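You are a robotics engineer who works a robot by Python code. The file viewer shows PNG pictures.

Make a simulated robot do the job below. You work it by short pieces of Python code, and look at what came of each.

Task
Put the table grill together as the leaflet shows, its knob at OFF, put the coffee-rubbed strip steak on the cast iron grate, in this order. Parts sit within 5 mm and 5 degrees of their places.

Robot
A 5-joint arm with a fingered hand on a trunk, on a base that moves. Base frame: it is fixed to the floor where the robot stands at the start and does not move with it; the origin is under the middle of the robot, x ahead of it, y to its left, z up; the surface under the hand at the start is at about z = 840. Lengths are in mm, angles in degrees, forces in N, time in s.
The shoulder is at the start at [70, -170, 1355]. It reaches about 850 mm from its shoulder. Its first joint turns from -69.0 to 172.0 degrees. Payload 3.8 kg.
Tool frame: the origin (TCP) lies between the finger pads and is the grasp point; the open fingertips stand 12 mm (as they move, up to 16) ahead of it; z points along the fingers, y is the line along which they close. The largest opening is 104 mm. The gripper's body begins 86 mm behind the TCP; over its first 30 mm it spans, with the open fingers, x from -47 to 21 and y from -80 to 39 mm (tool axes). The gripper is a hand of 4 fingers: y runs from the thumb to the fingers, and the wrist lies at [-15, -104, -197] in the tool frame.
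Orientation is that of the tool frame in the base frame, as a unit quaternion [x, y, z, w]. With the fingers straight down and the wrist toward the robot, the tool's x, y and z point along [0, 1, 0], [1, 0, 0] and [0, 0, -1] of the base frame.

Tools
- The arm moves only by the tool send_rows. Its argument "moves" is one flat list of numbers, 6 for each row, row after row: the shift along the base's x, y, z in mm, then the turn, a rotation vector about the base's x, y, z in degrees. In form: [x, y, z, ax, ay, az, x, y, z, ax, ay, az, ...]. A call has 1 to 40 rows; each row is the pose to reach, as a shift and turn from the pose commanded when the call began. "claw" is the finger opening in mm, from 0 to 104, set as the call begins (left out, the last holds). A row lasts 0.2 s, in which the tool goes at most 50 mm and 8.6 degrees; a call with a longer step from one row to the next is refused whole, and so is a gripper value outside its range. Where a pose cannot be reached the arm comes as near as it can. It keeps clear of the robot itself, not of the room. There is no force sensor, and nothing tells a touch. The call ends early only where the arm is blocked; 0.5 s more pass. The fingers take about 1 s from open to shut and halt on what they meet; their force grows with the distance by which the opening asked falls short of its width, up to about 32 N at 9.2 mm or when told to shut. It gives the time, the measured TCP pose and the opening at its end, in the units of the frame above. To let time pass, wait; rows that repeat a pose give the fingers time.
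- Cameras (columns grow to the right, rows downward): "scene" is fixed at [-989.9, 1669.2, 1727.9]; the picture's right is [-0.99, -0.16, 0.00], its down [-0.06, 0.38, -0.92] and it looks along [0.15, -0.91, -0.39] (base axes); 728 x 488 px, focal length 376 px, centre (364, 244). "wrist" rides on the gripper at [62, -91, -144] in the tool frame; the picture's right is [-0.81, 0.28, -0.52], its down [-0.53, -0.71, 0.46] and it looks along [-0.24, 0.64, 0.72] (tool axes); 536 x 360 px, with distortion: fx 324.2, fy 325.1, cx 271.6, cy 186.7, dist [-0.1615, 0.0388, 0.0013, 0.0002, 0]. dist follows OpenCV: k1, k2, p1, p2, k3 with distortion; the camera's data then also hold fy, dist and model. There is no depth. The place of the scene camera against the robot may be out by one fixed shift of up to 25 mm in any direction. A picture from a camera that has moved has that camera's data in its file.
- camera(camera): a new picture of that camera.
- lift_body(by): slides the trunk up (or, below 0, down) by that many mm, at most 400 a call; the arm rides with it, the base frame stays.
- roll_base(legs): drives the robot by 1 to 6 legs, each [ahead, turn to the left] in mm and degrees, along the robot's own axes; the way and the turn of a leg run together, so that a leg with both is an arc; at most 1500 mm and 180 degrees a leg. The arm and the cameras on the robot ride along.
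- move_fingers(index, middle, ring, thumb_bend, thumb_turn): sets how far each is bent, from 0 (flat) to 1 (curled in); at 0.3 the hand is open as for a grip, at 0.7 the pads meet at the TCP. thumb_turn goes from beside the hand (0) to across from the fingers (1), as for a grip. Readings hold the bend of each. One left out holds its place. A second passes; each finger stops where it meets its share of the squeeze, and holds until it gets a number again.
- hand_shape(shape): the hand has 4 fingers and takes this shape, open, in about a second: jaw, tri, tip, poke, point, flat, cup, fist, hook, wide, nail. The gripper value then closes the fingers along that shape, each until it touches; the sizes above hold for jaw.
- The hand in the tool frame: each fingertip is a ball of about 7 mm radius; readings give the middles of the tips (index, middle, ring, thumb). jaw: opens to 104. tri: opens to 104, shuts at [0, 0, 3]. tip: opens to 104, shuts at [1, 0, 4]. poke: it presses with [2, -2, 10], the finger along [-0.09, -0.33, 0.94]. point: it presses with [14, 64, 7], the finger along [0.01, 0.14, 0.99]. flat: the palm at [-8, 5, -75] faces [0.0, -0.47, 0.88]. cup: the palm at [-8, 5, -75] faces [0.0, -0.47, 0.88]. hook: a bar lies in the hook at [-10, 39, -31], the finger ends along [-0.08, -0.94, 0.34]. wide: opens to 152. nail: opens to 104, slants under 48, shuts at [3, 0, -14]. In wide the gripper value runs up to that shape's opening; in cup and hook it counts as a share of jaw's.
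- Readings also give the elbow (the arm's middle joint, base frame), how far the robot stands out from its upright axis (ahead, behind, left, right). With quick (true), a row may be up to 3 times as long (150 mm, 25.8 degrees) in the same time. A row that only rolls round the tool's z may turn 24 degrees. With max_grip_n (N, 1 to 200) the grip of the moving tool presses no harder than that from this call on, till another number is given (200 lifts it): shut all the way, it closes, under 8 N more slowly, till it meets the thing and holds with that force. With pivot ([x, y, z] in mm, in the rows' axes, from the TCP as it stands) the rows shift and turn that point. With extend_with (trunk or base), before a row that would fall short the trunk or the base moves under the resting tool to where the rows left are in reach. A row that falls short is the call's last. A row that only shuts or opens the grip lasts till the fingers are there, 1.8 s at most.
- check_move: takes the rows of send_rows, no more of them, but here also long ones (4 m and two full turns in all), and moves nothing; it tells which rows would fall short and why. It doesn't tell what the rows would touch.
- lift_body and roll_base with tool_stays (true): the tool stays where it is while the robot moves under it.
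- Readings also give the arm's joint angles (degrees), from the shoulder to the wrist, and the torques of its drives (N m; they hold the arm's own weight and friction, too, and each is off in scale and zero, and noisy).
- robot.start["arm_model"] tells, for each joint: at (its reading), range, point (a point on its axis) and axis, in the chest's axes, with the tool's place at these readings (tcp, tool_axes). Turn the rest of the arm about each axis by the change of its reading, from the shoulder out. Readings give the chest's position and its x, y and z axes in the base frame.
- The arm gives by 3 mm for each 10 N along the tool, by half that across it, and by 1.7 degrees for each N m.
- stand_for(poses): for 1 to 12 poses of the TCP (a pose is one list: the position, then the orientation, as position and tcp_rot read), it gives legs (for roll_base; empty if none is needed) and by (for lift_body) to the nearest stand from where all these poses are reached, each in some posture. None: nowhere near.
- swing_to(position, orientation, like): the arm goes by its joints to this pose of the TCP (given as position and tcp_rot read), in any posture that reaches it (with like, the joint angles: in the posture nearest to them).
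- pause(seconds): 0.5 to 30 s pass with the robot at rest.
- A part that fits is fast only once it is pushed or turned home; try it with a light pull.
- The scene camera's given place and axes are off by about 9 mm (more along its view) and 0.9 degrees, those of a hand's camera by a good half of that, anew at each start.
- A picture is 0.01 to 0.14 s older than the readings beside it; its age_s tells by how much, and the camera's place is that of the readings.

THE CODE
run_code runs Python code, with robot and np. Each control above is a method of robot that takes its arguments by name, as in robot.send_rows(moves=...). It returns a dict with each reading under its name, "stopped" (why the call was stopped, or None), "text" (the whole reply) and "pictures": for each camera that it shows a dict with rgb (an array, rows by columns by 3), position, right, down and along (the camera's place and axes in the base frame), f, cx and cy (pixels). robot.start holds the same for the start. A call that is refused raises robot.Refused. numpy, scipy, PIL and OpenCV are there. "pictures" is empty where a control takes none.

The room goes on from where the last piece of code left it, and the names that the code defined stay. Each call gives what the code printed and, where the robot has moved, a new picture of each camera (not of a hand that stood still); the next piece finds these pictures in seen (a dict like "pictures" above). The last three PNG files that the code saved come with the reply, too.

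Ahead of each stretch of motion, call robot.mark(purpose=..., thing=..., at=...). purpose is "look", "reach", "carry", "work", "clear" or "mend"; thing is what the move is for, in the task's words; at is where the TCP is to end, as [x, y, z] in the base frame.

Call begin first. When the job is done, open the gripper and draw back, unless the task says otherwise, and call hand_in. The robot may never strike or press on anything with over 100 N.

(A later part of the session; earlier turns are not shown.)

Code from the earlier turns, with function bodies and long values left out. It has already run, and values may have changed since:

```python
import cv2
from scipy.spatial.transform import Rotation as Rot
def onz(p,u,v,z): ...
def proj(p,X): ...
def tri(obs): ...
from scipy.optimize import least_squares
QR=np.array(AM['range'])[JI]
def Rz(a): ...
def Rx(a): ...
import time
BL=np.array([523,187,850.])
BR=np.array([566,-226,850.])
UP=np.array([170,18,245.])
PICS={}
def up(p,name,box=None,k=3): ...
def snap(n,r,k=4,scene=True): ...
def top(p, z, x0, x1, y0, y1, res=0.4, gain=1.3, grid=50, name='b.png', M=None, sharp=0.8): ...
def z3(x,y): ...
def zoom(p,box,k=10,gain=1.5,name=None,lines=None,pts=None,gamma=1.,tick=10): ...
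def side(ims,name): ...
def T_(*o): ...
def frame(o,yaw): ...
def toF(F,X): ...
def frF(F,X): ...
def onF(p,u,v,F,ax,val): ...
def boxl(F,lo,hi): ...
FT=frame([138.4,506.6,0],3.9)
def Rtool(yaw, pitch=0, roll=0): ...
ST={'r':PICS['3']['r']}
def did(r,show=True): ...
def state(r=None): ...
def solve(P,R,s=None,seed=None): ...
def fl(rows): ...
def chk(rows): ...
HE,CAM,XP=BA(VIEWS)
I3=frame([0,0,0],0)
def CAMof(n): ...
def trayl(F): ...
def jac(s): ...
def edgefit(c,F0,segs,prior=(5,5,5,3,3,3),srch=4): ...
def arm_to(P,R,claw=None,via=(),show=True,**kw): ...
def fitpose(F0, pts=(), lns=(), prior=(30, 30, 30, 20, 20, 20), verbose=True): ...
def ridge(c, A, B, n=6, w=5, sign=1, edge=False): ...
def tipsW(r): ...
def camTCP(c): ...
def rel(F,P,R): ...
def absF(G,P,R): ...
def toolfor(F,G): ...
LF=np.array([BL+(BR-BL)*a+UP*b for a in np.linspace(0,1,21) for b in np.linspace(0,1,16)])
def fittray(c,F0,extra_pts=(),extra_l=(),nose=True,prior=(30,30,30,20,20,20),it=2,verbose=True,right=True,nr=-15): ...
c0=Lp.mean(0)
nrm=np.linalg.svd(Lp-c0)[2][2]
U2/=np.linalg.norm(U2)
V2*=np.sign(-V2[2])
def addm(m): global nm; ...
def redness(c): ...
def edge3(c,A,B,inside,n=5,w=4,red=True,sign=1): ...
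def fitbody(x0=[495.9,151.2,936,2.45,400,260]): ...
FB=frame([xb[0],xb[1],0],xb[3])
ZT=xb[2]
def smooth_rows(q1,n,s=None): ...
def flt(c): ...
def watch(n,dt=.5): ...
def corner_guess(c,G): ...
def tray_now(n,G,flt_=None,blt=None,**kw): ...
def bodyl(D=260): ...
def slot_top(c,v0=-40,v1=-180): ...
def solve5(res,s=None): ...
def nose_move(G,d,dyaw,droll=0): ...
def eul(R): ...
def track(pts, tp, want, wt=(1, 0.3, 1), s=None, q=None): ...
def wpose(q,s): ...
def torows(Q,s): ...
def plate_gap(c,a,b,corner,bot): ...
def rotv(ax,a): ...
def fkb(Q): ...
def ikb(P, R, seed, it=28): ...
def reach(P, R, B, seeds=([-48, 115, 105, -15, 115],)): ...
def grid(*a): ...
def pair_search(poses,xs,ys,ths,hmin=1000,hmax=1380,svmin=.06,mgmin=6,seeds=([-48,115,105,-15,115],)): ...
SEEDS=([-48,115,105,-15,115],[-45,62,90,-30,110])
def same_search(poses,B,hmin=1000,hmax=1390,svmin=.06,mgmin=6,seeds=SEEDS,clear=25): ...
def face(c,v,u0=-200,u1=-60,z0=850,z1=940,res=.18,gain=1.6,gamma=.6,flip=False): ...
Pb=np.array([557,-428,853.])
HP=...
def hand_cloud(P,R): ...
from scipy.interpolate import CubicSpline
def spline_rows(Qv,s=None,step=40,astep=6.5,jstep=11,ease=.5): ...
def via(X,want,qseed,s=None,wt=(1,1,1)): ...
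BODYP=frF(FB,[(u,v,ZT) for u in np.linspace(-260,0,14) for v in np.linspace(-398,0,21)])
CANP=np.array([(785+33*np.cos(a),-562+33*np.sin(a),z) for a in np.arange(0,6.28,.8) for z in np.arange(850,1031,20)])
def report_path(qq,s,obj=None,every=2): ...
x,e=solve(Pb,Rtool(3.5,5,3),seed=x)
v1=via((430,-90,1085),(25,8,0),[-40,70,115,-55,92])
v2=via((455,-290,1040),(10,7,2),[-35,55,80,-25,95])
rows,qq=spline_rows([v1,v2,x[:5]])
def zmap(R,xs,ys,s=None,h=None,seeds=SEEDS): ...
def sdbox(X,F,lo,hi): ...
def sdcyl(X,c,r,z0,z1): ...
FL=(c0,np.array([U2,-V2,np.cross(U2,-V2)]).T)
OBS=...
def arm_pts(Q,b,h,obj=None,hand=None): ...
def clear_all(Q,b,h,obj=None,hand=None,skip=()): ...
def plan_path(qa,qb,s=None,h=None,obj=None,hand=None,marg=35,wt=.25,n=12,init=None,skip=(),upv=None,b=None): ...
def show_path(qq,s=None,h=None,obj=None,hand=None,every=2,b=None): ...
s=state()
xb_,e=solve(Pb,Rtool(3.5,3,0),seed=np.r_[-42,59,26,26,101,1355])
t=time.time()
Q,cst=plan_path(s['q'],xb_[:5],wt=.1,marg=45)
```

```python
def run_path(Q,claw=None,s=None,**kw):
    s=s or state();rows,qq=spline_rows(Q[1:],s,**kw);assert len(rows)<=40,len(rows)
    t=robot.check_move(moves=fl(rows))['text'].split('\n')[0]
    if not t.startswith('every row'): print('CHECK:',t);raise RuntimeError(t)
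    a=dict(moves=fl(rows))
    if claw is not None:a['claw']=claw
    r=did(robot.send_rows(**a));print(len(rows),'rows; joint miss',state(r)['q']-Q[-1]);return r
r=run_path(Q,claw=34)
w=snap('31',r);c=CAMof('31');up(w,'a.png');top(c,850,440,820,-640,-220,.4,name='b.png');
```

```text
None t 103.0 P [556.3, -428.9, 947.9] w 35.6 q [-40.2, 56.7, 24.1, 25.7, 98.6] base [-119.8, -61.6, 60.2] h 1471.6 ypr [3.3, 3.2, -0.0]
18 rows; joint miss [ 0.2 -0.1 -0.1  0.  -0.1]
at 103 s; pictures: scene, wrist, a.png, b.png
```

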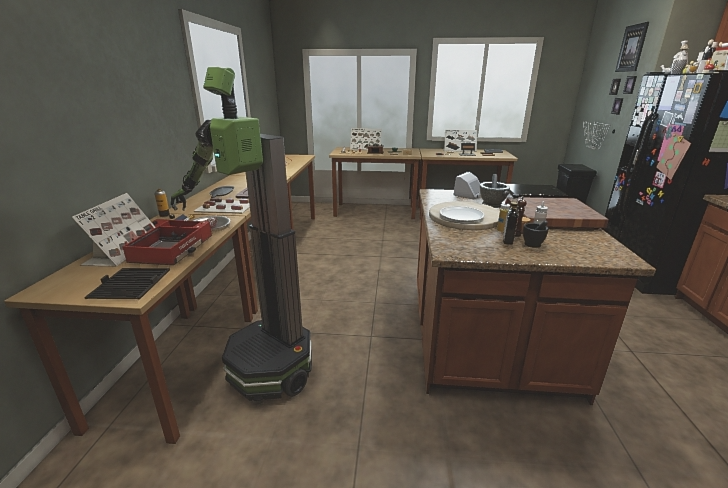

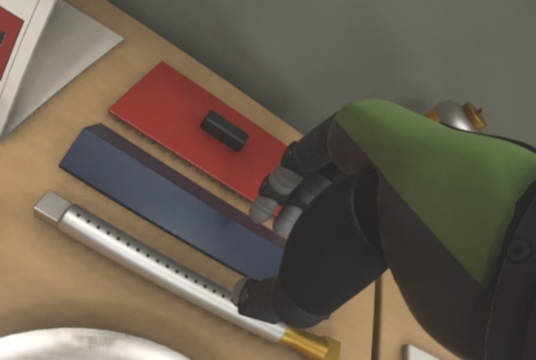

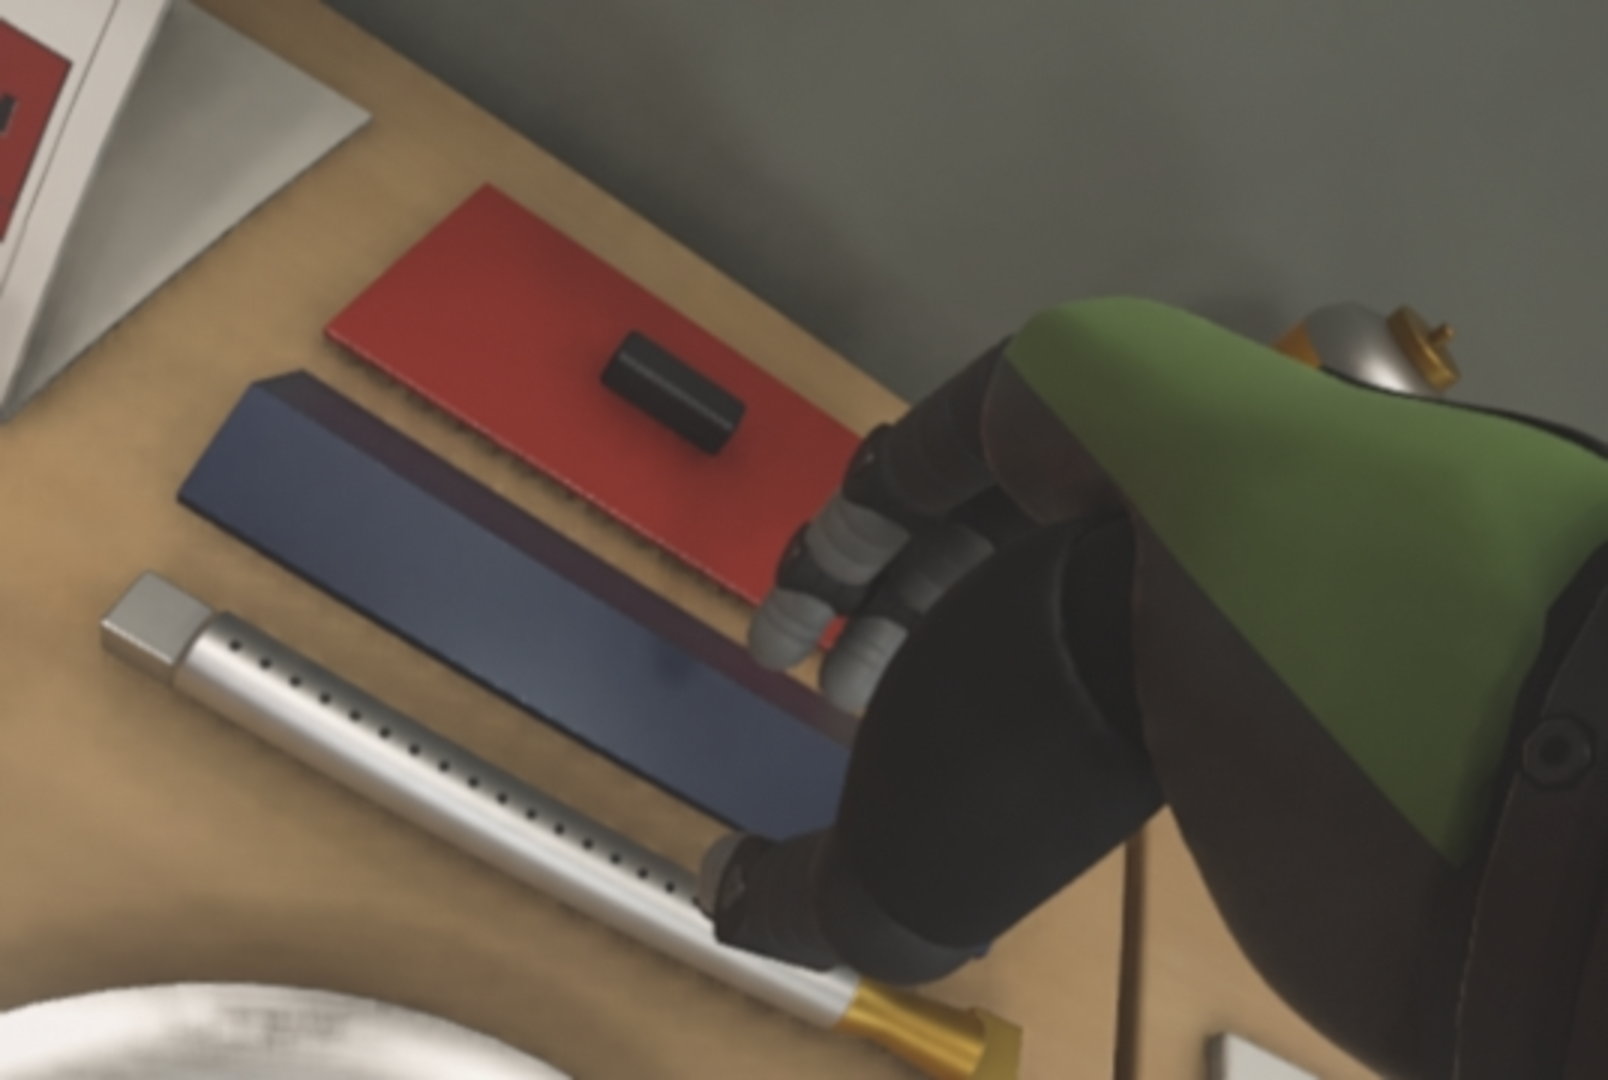

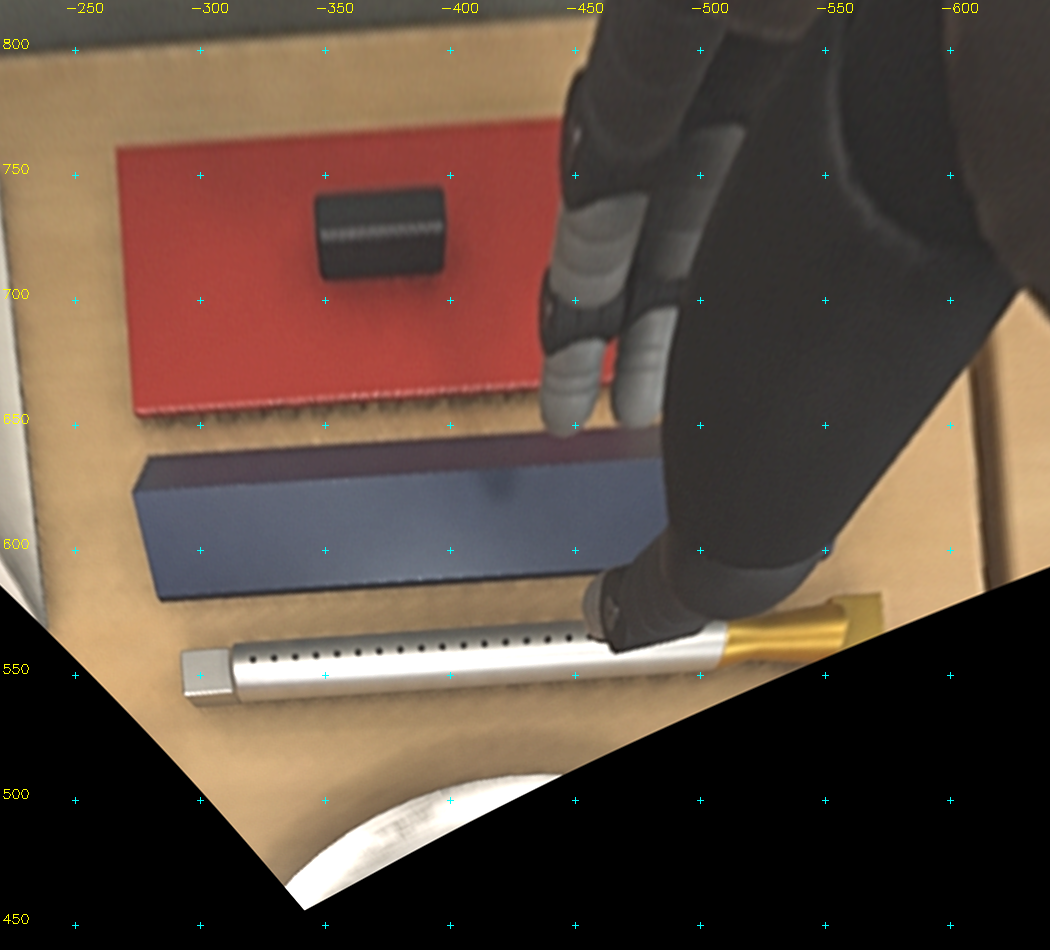

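```python
for n,a,b in [('bBL',(148,570),(250.3,205.3)),('bFL',(103,622),(246.5,215.3)),('bBR',(213,612),(263.2,211.7)),('bFR',(167,667),(259.5,222.5)),('sFL',(178,496),(243.8,188.7)),('sRL',(252,383),(257.5,164.2)),('sBL',(303,370),(255.3,157.8)),('lBL',(487,182),(272.9,105.6)),('lFL',(325,331),(257,148.2))]:
    print(n,*T_(('31',*z3(*a)),('0',*b)))
side([zoom(CAM['31'],(20,110,120,240),7,gamma=.7,gain=1.3),zoom(CAM['31'],(265,305,355,360),7,gamma=.7,gain=1.3)],'a.png')
zoom(CAM['0'],(360,265,410,310),14,gamma=.7,gain=1.3,name='b.png')
c=CAM['31'];H=[onz(c,*z3(x_,y_),860) for x_,y_ in((235,646),(414,749),(671,888))];print(H)
```

```text
bBL [ 557.8 -293.8  853.3] [[-0.1, 0.4], [0.0, -0.3]]
bFL [ 541.8 -294.7  852.3] [[0.1, -0.3], [-0.0, 0.1]]
bBR [ 558.4 -312.7  854.8] [[0.1, -0.3], [-0.0, 0.2]]
bFR [ 541.2 -313.4  854.3] [[0.1, -0.6], [-0.0, 0.4]]
sFL [ 585.3 -280.2  840.4] [[-0.2, 0.6], [0.1, -0.3]]
sRL [ 614.5 -278.2  862.9] [[0.2, -0.4], [-0.1, 0.3]]
sBL [ 643.6 -276.4  841.9] [[-0.0, 0.1], [0.0, -0.1]]
lBL [ 765.8 -264.6  846. ] [[-0.1, 0.2], [0.1, -0.1]]
lFL [ 659.3 -272.   844.4] [[0.0, -0.0], [-0.0, 0.0]]
[array([ 552. , -323.5,  860. ]), array([ 555.5, -371.7,  860. ]), array([ 560.4, -444.9,  860. ])]
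at 103 s; pictures: a.png, b.png
```

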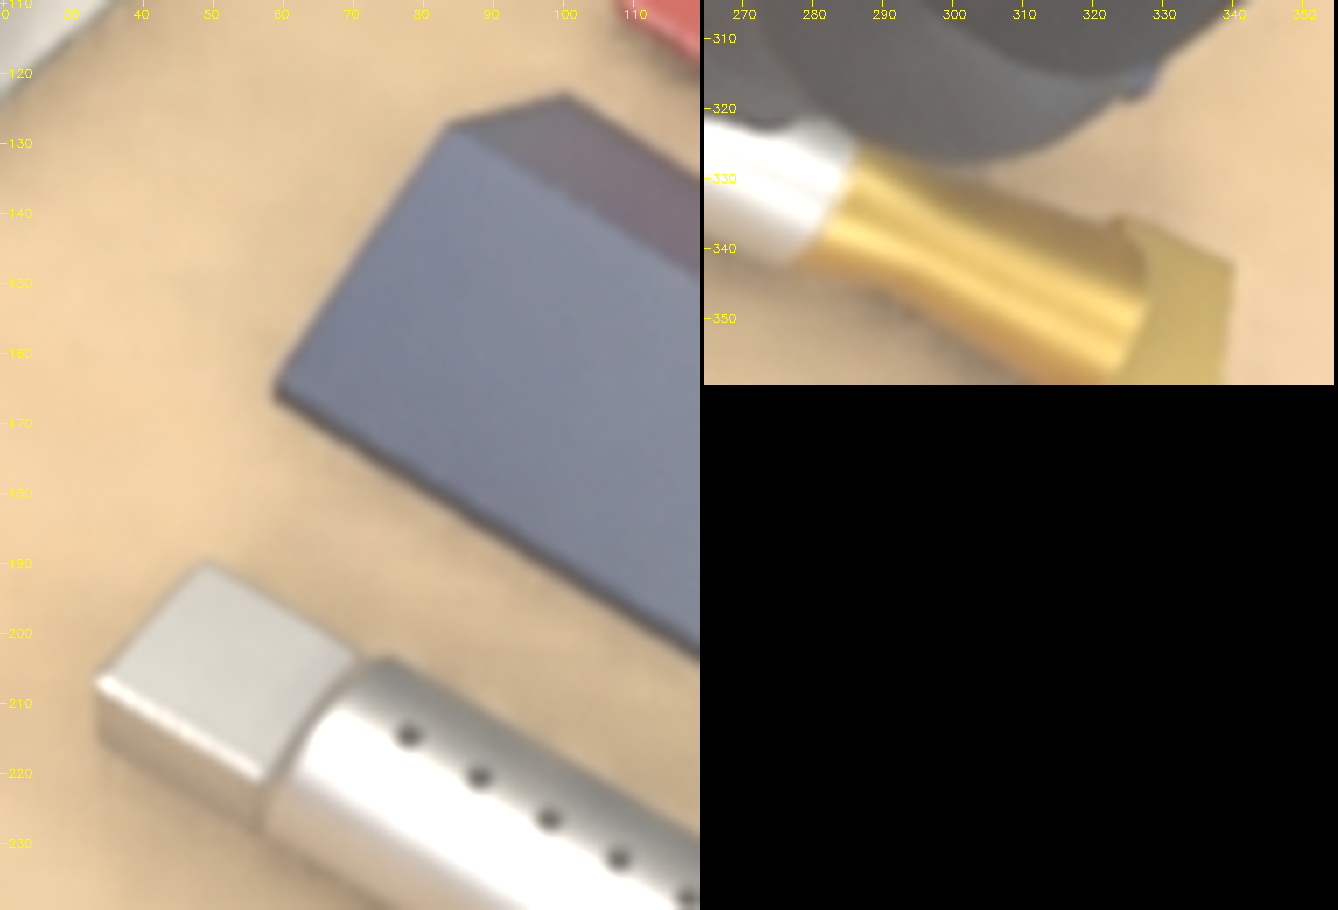

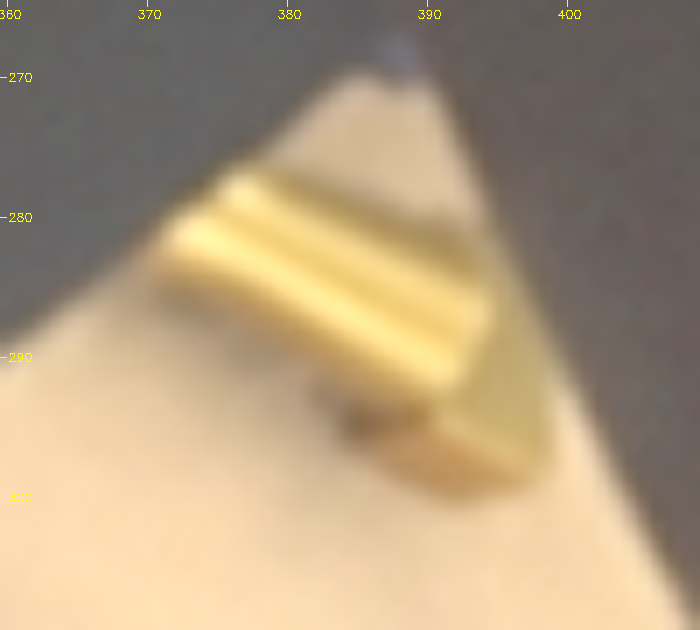

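```python
print(onz(CAM['31'],340.3,341.8,858),onz(CAM['0'],399,297.5,858),onz(CAM['31'],326,319,840.5),onz(CAM['0'],389,270.5,840.5))
def circ(F,c,r,ax,n=20):
    a=np.linspace(0,2*np.pi,n);i,j=[k for k in range(3) if k!=ax];X=np.tile(np.array(c,float),(n,1));X[:,i]+=r*np.cos(a);X[:,j]+=r*np.sin(a);return frF(F,X)
def burnl(F): return boxl(F,(-8.5,117,-5.5),(8.5,136,5.5))+boxl(F,(-12.5,-136,-9),(12.5,-118,9))+[circ(F,(0,v,0),9.3,1) for v in(116,0,-77)]+[frF(F,[(0,116,9.3),(0,-77,9.3)])]
def shl(F): return [frF(F,[(-29.2,v,0),(0,v,22),(29.2,v,0)]) for v in(-136,136)]+[frF(F,[(u,-136,z),(u,136,z)]) for u,z in((-29.2,0),(0,22),(29.2,0))]
FBU=frame(np.array([549.8,-294.2,849])+Rz(3.9)@[0,-136,0],3.9);FSH=frame(np.array([614.5,-278.3,840.7])+Rz(3.8)@[0,-136,0],3.8);print(FBU[0],FSH[0])
zoom(CAM['31'],(20,100,360,360),4,gamma=.7,gain=1.3,lines=burnl(FBU)+shl(FSH),name='a.png',tick=20)
zoom(CAM['0'],(235,145,415,315),6,gamma=.7,gain=1.3,lines=burnl(FBU)+shl(FSH),name='b.png',tick=20);
```

```text
[ 579.2 -565.4  858. ] [ 554.3 -564.5  858. ] [ 602.4 -557.1  840.5] [ 603.8 -557.4  840.5]
[ 559.1 -429.9  849. ] [ 623.5 -414.   840.7]
at 103 s; pictures: a.png, b.png
```

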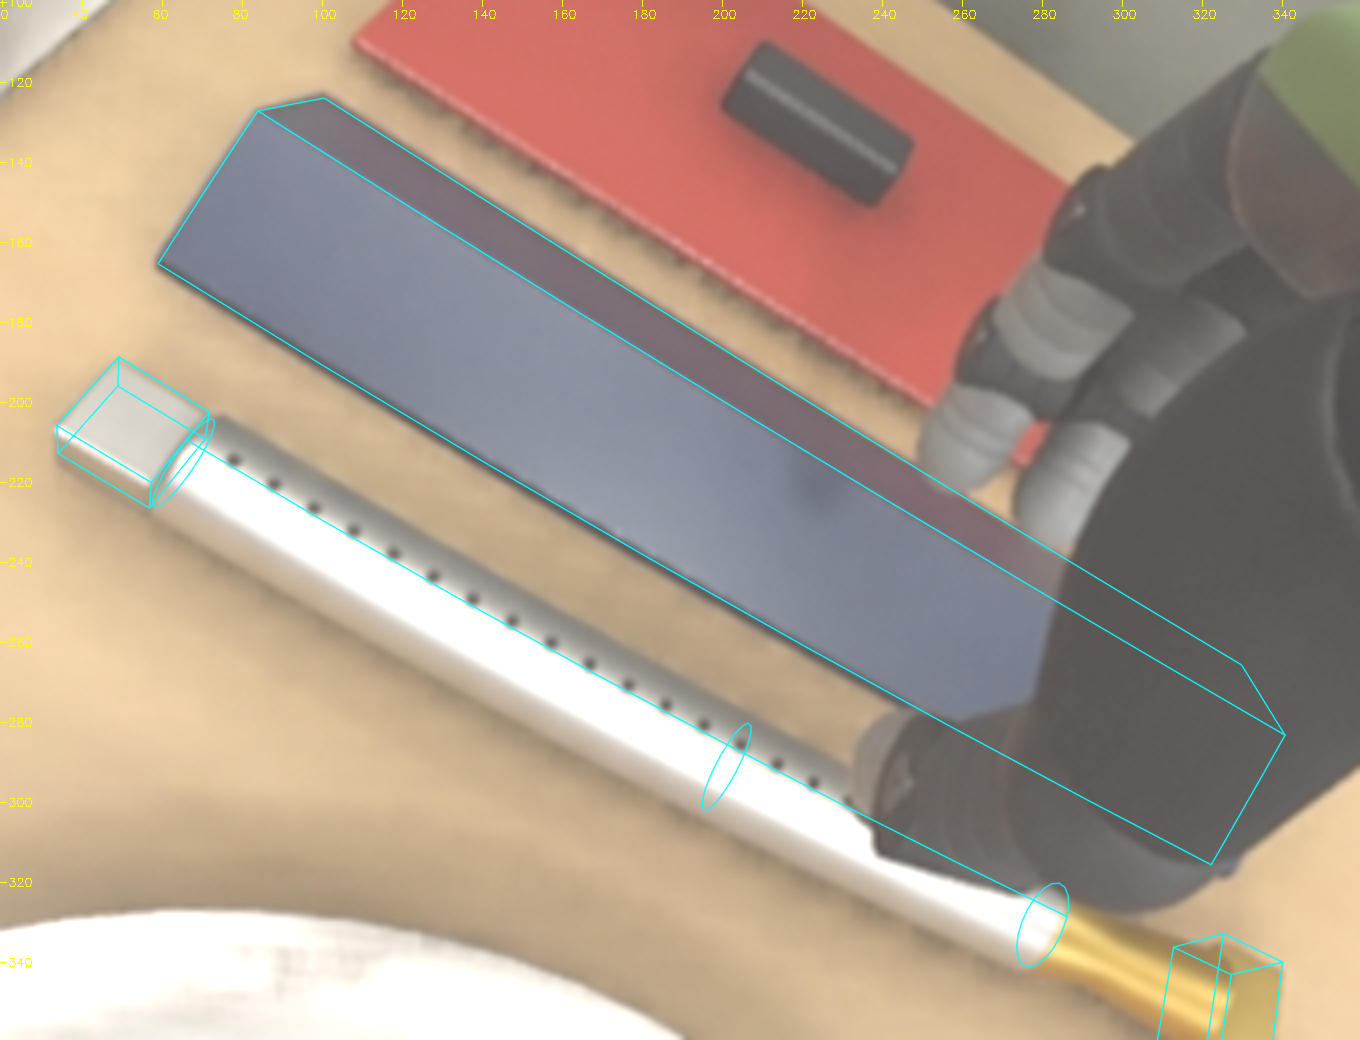

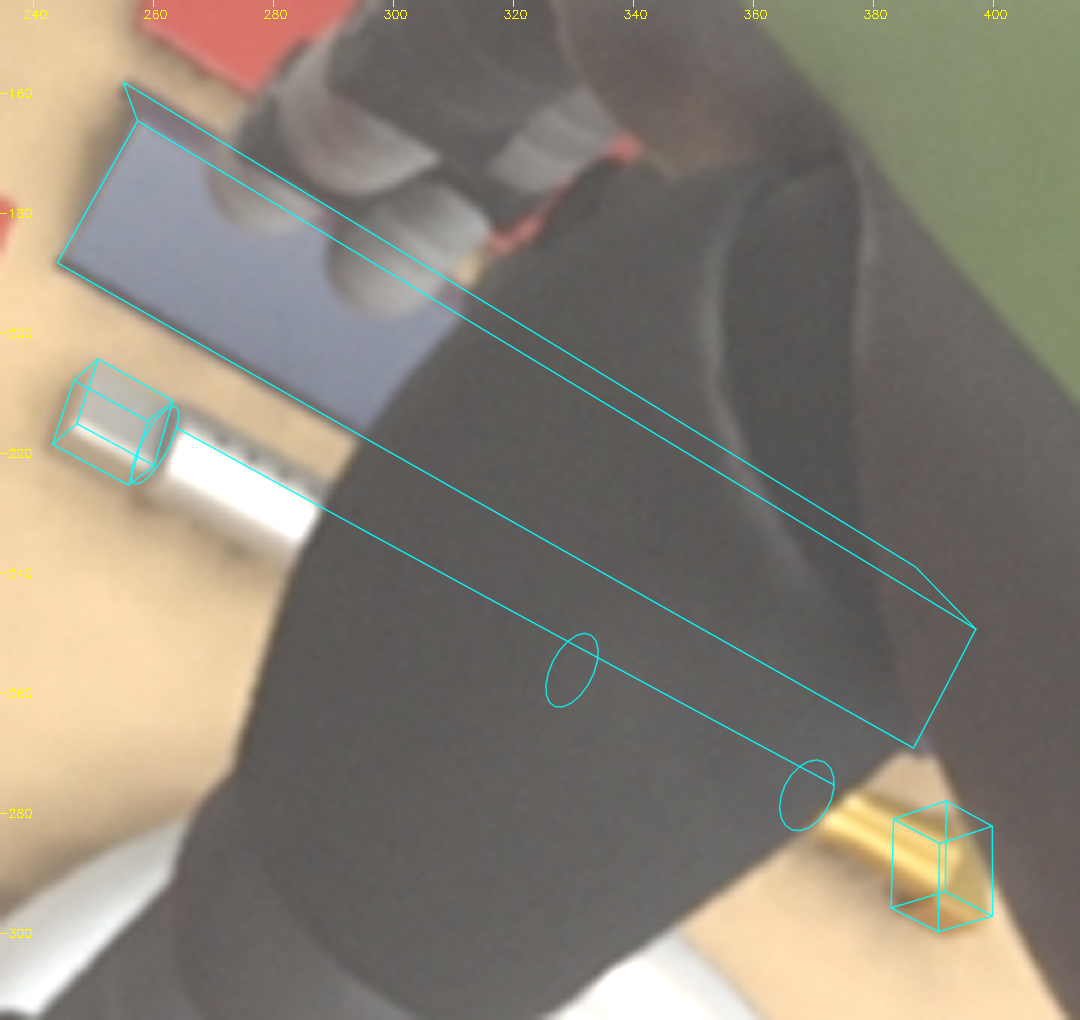

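```python
FBU=frame([558.7,-430,850],3.85)
r=did(robot.lift_body(by=853.0-ST['r']['position'][2]))
w=snap('32',r,k=2,scene=False);CAMof('32')
r=did(robot.send_rows(moves=[0]*6,claw=0));print(r['fingertips'],toF(FBU,tipsW(r)))
w=snap('33',r,k=3,scene=False);CAMof('33')
def burnl(F): return boxl(F,(-8.5,117,-8),(8.5,136,4))+boxl(F,(-12.5,-136,-10),(12.5,-118,8))+[circ(F,(0,v,0),10,1) for v in(116,0,-77)]
side([zoom(CAM[n],(40,80,440,360),2,gamma=.7,gain=1.3,lines=burnl(FBU),tick=20) for n in('32','33')],'a.png')
```

```text
None t 104.6 P [556.4, -429.6, 852.4] w 35.8 q [-39.9, 56.5, 23.7, 25.9, 98.3] base [-119.8, -61.6, 60.2] h 1377.9 ypr [3.3, 3.2, 0.1]
None t 106.3 P [556.6, -429.5, 853.1] w 15.3 q [-39.9, 56.5, 23.8, 25.8, 98.3] base [-119.8, -61.6, 60.2] h 1377.9 ypr [3.3, 3.2, 0.1]
[[8.8, 16.2, 3.7], [-3.9, 16.5, 4.1], [-24.9, -6.7, -60.3], [0.0, -15.2, 2.8]] [[ 14.4   9.3   0.3]
 [ 14.6  -3.4  -0.1]
 [-12.4 -24.2  62.9]
 [-17.1   0.8  -0.6]]
at 106 s; pictures: scene, wrist, a.png
```

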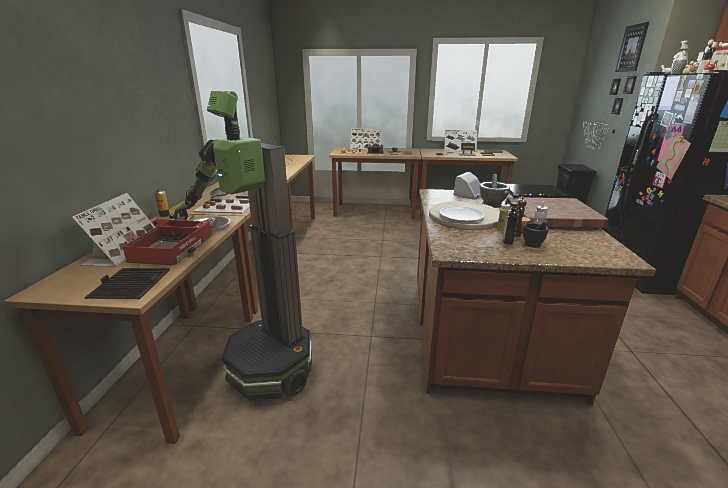

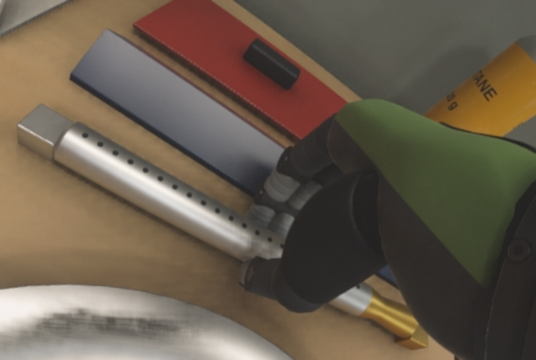

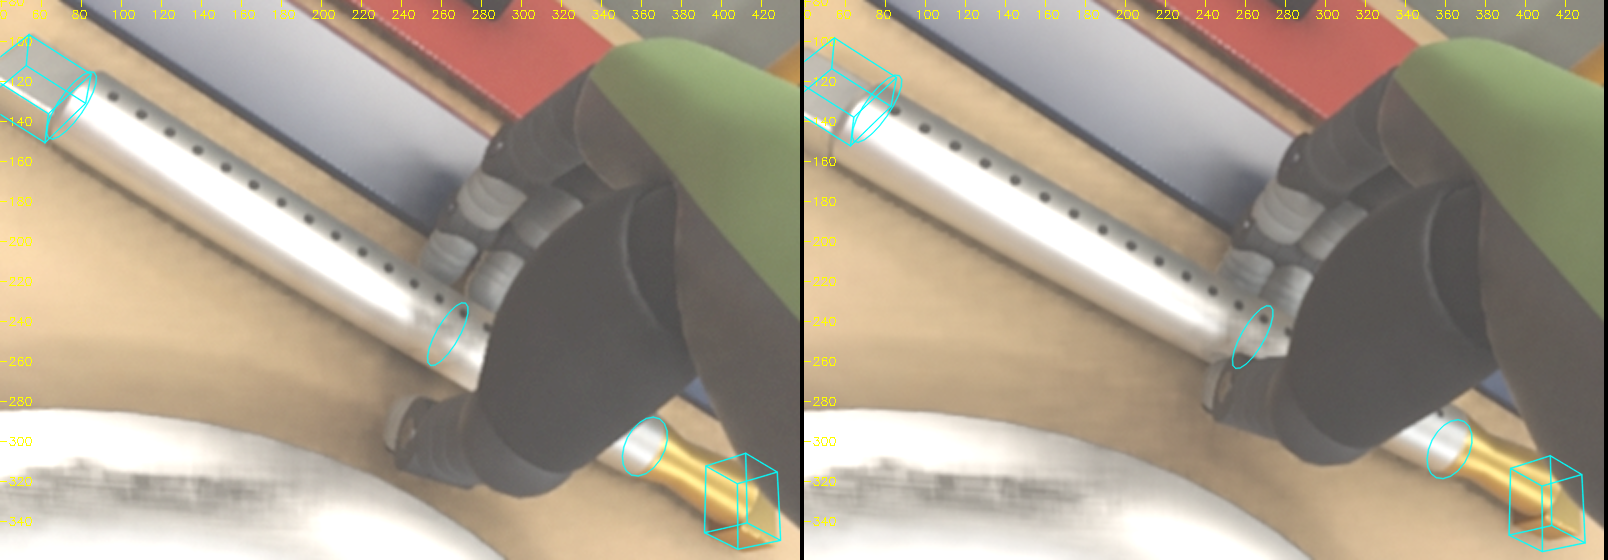

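```python
robot.mark(purpose='carry',thing='burner',at=[float(a) for a in frF(FB,(-130,-147,894))])
r=did(robot.lift_body(by=106));print(r['fingertips'])
w=snap('34',r,k=3);c=CAMof('34')
side([zoom(c,(0,85,110,185),7,gamma=.7,gain=1.3),zoom(c,(330,265,440,360),7,gamma=.7,gain=1.3)],'a.png')
side([zoom(CAM['32'],(0,85,110,185),7,gamma=.7,gain=1.3,lines=burnl(FBU)),zoom(CAM['32'],(330,265,440,360),7,gamma=.7,gain=1.3,lines=burnl(FBU))],'b.png')
```

```text
None t 108.1 P [556.7, -428.0, 958.2] w 14.1 q [-40.0, 56.6, 24.0, 25.8, 98.5] base [-119.8, -61.6, 60.2] h 1483.0 ypr [3.3, 3.1, 0.1]
[[9.3, 16.0, 3.5], [-6.9, 14.0, 4.1], [-25.4, -3.7, -65.7], [4.5, -14.6, 2.4]]
at 108 s; pictures: scene, wrist, a.png, b.png
```

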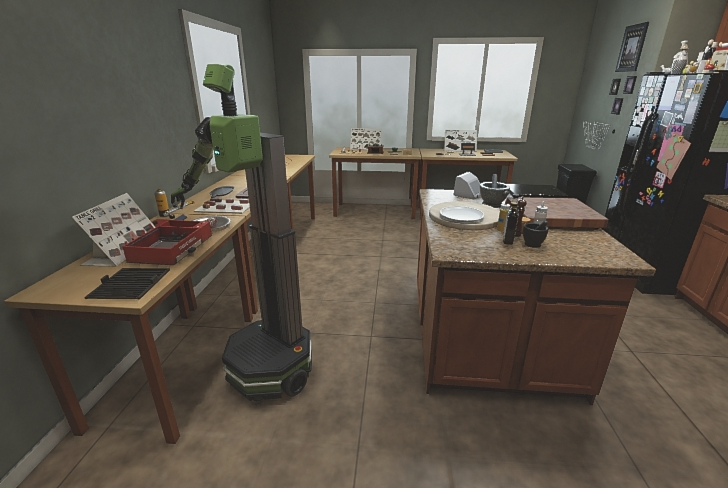

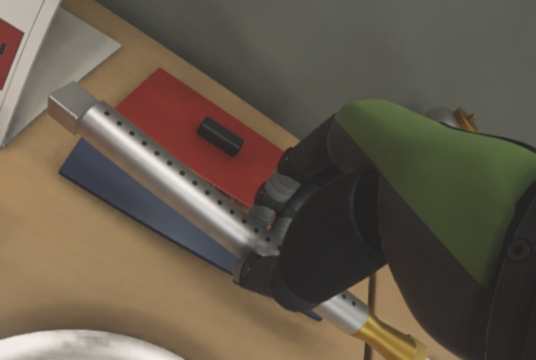

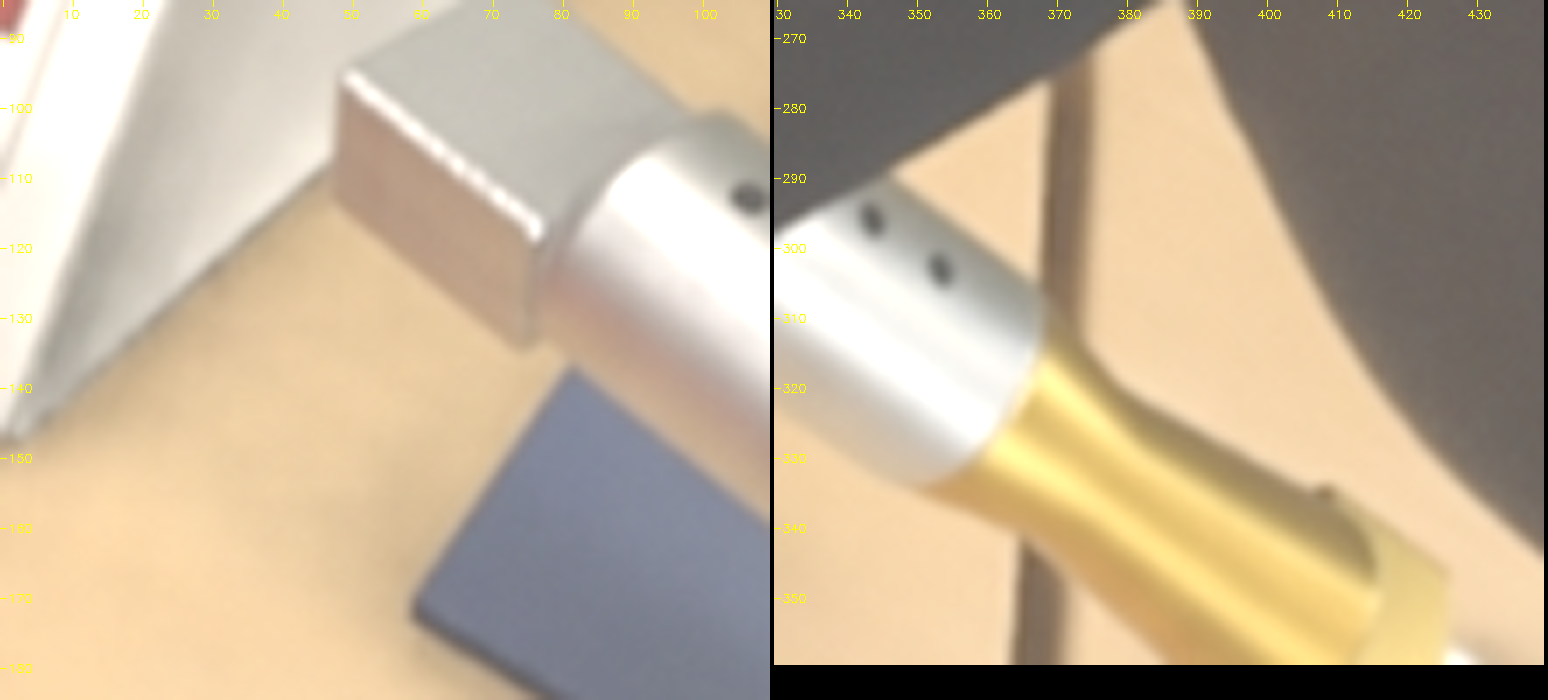

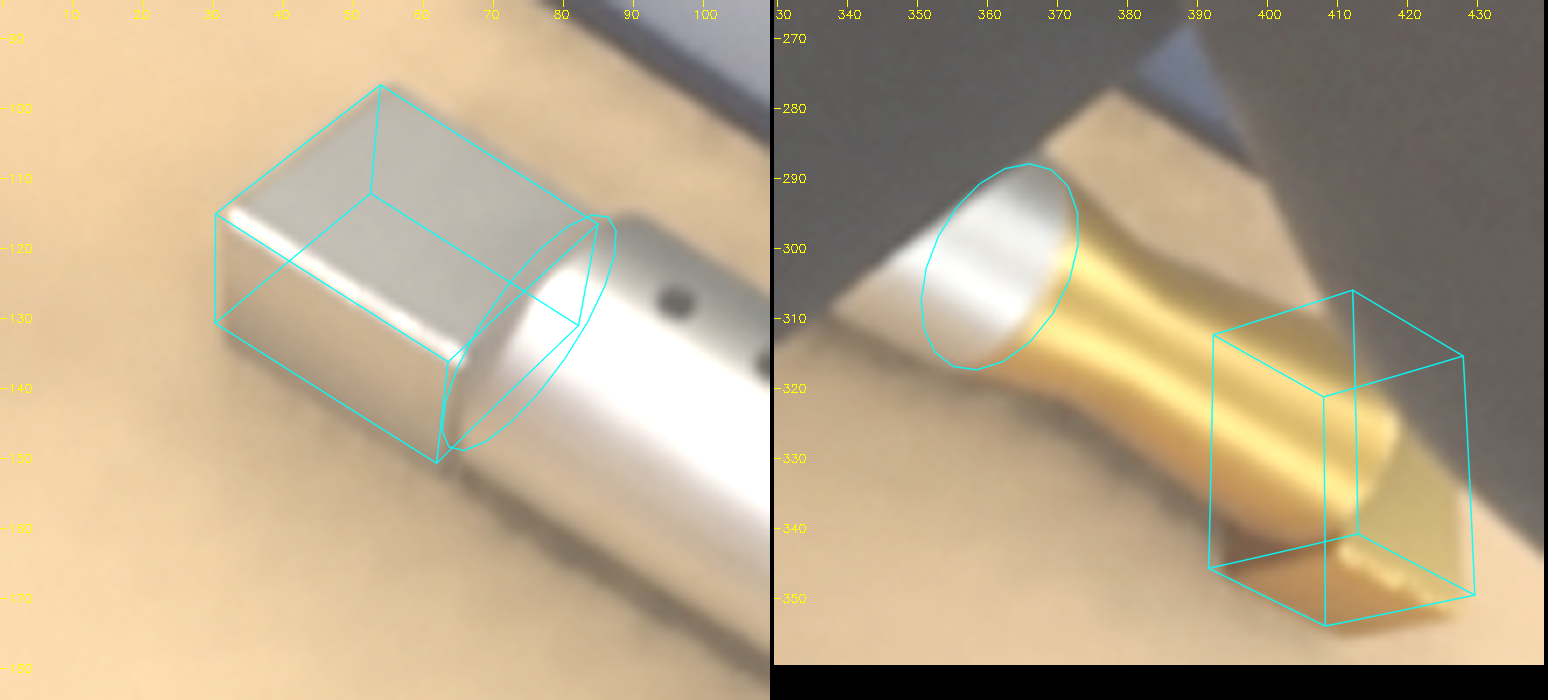

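```python
def darkspot(c,u,v,r=4):
    g=cv2.cvtColor(c['rgb'],cv2.COLOR_RGB2GRAY).astype(np.float32);d=cv2.GaussianBlur(g,(0,0),3.5)-cv2.GaussianBlur(g,(0,0),1.2)
    u,v=int(round(u)),int(round(v));W=cv2.resize(d[v-r:v+r+1,u-r:u+r+1],None,fx=10,fy=10,interpolation=cv2.INTER_CUBIC);j,i=np.unravel_index(W.argmax(),W.shape)
    return u-r+(i+.5)/10-.5,v-r+(j+.5)/10-.5
c=CAM['32']
for n,(u,v,z) in dict(FLt=(32.3,114.5,4),BLt=(54.8,96.5,4),FRt=(65.7,136,4),FLb=(31.7,134,-10),gFRt=(428,352,4),gFLt=(410,343,4),gFLb=(393.5,346,-10),gFRb=(411,355.5,-10)).items(): print(n,onF(c,u,v,FBU,2,z))
print('gBRt',onF(CAM['31'],340.3,341.8,FBU,2,4),onF(CAM['31'],324.7,335.3,FBU,2,4))
hs=[darkspot(c,u,v) for u,v in((96,128),(110,137),(166,172),(220,205),(246,221))];h31=[darkspot(CAM['31'],*z3(*a),2) for a in((235,646),(265,664),(385,733),(502,799),(559,830))]
print([toF(FBU,tri([(c,*a),(CAM['31'],*b)])[0]) for a,b in zip(hs,h31)])
```

```text
FLt [ -7.6 135.5   4. ]
BLt [  8.9 135.7   4. ]
FRt [ -7.8 116.3   4. ]
FLb [ -8.5 135.1 -10. ]
gFRt [ -12.3 -139.8    4. ]
gFLt [ -12.5 -120.2    4. ]
gFLb [ -12.1 -120.   -10. ]
gFRb [ -12.7 -139.2  -10. ]
gBRt [  13.3 -139.9    4. ] [  12.4 -120.7    4. ]
[array([  0.4, 106.4,  11. ]), array([ 0.4, 98.3, 10.9]), array([ 0. , 66.2, 11.7]), array([-0. , 34.1, 11.7]), array([-0.1, 18.1, 11.8])]
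at 108 s; pictures: none, as the robot has not moved
```

```python
FBU=(frF(FBU,(0,-2.2,0)),FBU[1])
def burnl(F): return boxl(F,(-8.2,118.5,-10),(8.2,137.7,4))+boxl(F,(-12.5,-137.7,-10),(12.5,-118.2,4))+[circ(F,(0,v,.7),10.7,1) for v in(118,-75)]
def hole(k): return (0,108.5-8.02*k,11.4)
def fitburn(c,F0,pts=(),ks=(0,1,2,4,6,8,10,12,14,21,22),prior=(4,4,4,10,10,10)):
    F=F0
    if pts: F=fitpose(F0,[(c,*p) for p in pts],prior=prior,verbose=False)
    for it in range(2):
        hp=[]
        for k in ks:
            u,v=proj(c,frF(F,hole(k)))[0]
            if 5<u<530 and 5<v<354 and not(k>15 and v<290+(345-u)*.55): hp.append((c,hole(k),*darkspot(c,u,v,3),.4))
        F=fitpose(F0,[(c,*p) for p in pts]+hp,prior=prior,verbose=it==1)
    return F
c=CAM['34'];F0=(FBU[0]+[0,0,106],FBU[1])
pts=[((-8.2,137.7,4),48.5,94.3,.7),((-8.2,118.5,4),77,118,.7),((-8.2,137.5,-10),47.5,113.5,1),((-8.2,118.5,-10),74.5,135,1),(hole(0),106.3,113,.5),(hole(22),353.3,303,.5),((12.5,-137.7,4),426,346.5,.7),((12.5,-118.3,4),408.5,333.7,.7)]
F34=fitburn(c,F0,pts);G34=rel(F34,*camTCP(c));print(G34[0],toF(F34,tipsW(PICS['34']['r'])))
zoom(c,(20,60,450,360),3,gamma=.7,gain=1.3,lines=burnl(F34),name='a.png',tick=20)
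s=state()
Ft=(frF(FB,(-129.7,-149,891)),FB[1]@Rx(-3.5));Pt,Rt=toolfor(Ft,G34);print(Pt,eul(Rt))
xt,e=solve(Pt,Rt,seed=np.r_[-38,52,129,-82,95,1340]);print(xt,e)
OBJ=frF(G34,[(0,v,-5) for v in np.linspace(-140,140,9)])
Q,cst=plan_path(s['q'],xt[:5],obj=OBJ,hand=HP*[1,.75,1],wt=.15,marg=40);print(cst);show_path(Q,obj=OBJ,hand=HP*[1,.75,1],every=1)
```

```text
pose [ 558.8 -422.4  951.4] ypr [-7.3, -7.0, -3.9] res [ 7.9  4.5  2.2 -0.7  4.1  2.8  0.3  0.5 -2.4 -0.1  1.6  0.8 -1.4  2.4 -4.6  0.2 -3.4 -1.1 -8.6 -4.3 -8.6 -7.7  9.4  8.4  9.4  8.5  3.9  3.9  0.3 -0.  -1.4
 -2.1 -3.1 -2.6  0.3 -1.4  1.7  0.4] sd [0.3 0.1 0.2 0.2 1.5 0.2]
[5.9 2.6 6.2] [[ 12.2   5.9   6.2]
 [ 13.4 -10.3   4.5]
 [-12.5 -37.   68.9]
 [-16.7  -4.2   1.4]]
[368.7 -10.8 896.8] [13.1 10.1 -0.8]
[ -62.8  101.   143.   -87.4  139.7 1262.3] 9.396121827057767
617.6746194748862
0 [-40.   56.6  24.   25.8  98.5] [ 556.5 -427.4  959. ] [3.4 3.3 0.1] {'table': 70, 'body': 72, 'leaf': 65}
1 [-47.1  60.5  35.8  24.1 104.5] [ 556.1 -380.9  964.1] [ 7.5 -0.5  4.2] {'table': 84, 'body': 53, 'leaf': 60}
2 [-53.4  65.3  46.6  21.3 110.4] [ 551.8 -333.   970.5] [11.1 -4.5  7. ] {'table': 86, 'body': 46, 'leaf': 73}
3 [-58.7  71.   56.5  17.2 116.1] [ 545.4 -284.2  976.1] [14.  -8.2  8.5] {'table': 88, 'body': 41, 'leaf': 49}
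4 [-62.5  76.9  65.4  11.3 121.5] [ 538.8 -235.1  979.6] [ 15.9 -10.7   8.7] {'table': 89, 'body': 40, 'leaf': 43}
5 [-64.   81.7  73.8   2.8 126.3] [ 534.1 -186.4  981.8] [ 15.8 -10.8   8.1] {'table': 91, 'body': 39, 'leaf': 39}
6 [-64.   85.1  82.6  -8.5 130.1] [ 526.9 -142.2  984.7] [14.2 -8.7  7. ] {'table': 97, 'body': 39, 'leaf': 44}
7 [-63.9  88.   92.  -21.5 132.9] [ 512.6 -104.9  991.1] [12.6 -5.8  5.3] {'table': 107, 'body': 41, 'leaf': 57}
8 [-63.8  90.6 101.9 -35.2 134.8] [ 491.3  -74.4 1003.1] [11.5 -2.4  3.2] {'table': 119, 'body': 48, 'leaf': 80}
9 [-63.8  93.1 111.9 -49.  136.2] [ 464.8  -49.8 1022. ] [10.9  1.   1.2] {'table': 135, 'body': 64, 'leaf': 111}
10 [-63.6  95.6 122.1 -62.5 137.4] [ 434.6  -30.2 1047.9] [10.9  4.3 -0.4] {'body': 87}
11 [-63.3  98.2 132.5 -75.4 138.5] [ 401.9  -15.2 1080.2] [11.4  7.3 -1.4] {'body': 119}
12 [-62.8 101.  143.  -87.4 139.7] [ 368.    -4.5 1118.3] [12.4  9.8 -1.8] {}
at 108 s; pictures: a.png
```

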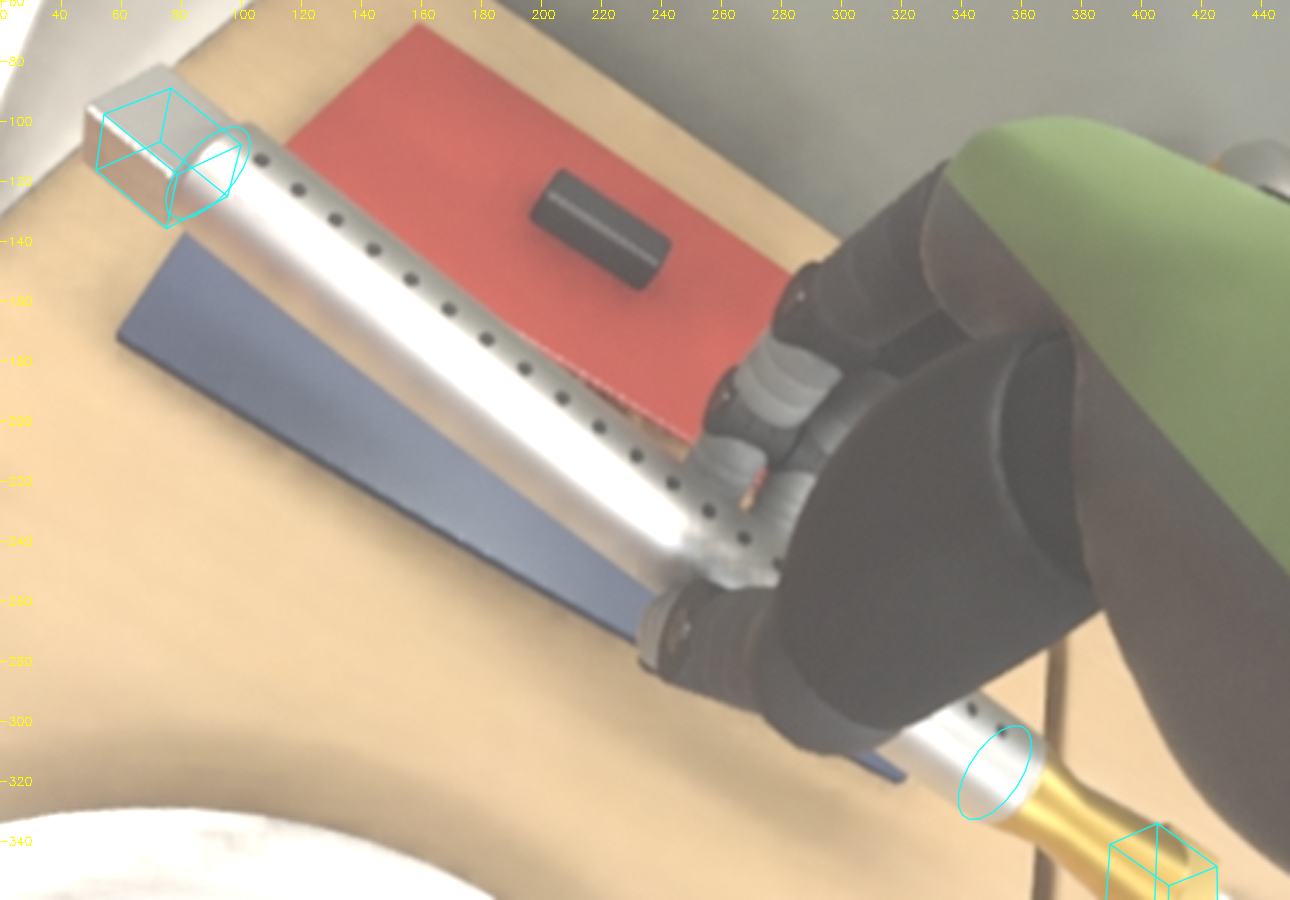

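```python
pts=[p for p in pts if p[1]!=353.3]
F=fitpose(F0,[(c,*p) for p in pts],prior=(4,4,4,10,10,10));print(onF(c,353.3,303,F,2,11.4),onF(c,343.5,296,F,2,11.4))
F34=fitburn(c,F,pts,ks=(0,1,2,4,6,8,10,12,14,20,21));G34=rel(F34,*camTCP(c));print(G34[0],toF(F34,tipsW(PICS['34']['r'])))
zoom(c,(20,60,450,360),3,gamma=.7,gain=1.3,lines=burnl(F34),name='a.png',tick=20,pts=[frF(F34,hole(k)) for k in range(23)]);
```

```text
pose [ 555.7 -428.9  956.6] ypr [-3.4, 0.4, 0.8] res [-0.   0.5  0.3  0.1 -0.2 -0.5 -0.2 -0.   0.  -0.2 -0.2 -0.   0.2 -0. ] sd [0.4 0.6 0.5 0.4 1.9 0.3]
[  0.  -59.6  11.4] [ -0.1 -51.6  11.4]
pose [ 555.8 -428.8  956.3] ypr [-3.5, 0.2, 0.7] res [ 0.3  1.1  0.4  0.4  0.1 -0.1 -0.1  0.2 -0.1  0.3 -0.2  0.3  0.   0.3 -0.5 -0.5 -0.  -0.4 -0.6 -0.3 -0.1  0.1  0.4  0.3  0.3 -0.2  0.2 -0.4  0.4 -0.3 -0.
  0.6 -0.2 -0.6 -0.2  0.3] sd [0.2 0.1 0.1 0.1 1.  0.1]
[-0.3 -0.5  1.1] [[ 15.8  12.   -0.9]
 [ 15.8  -4.3  -1.5]
 [ -3.  -24.5  67.6]
 [-14.    3.6  -1.3]]
at 108 s; pictures: a.png
```

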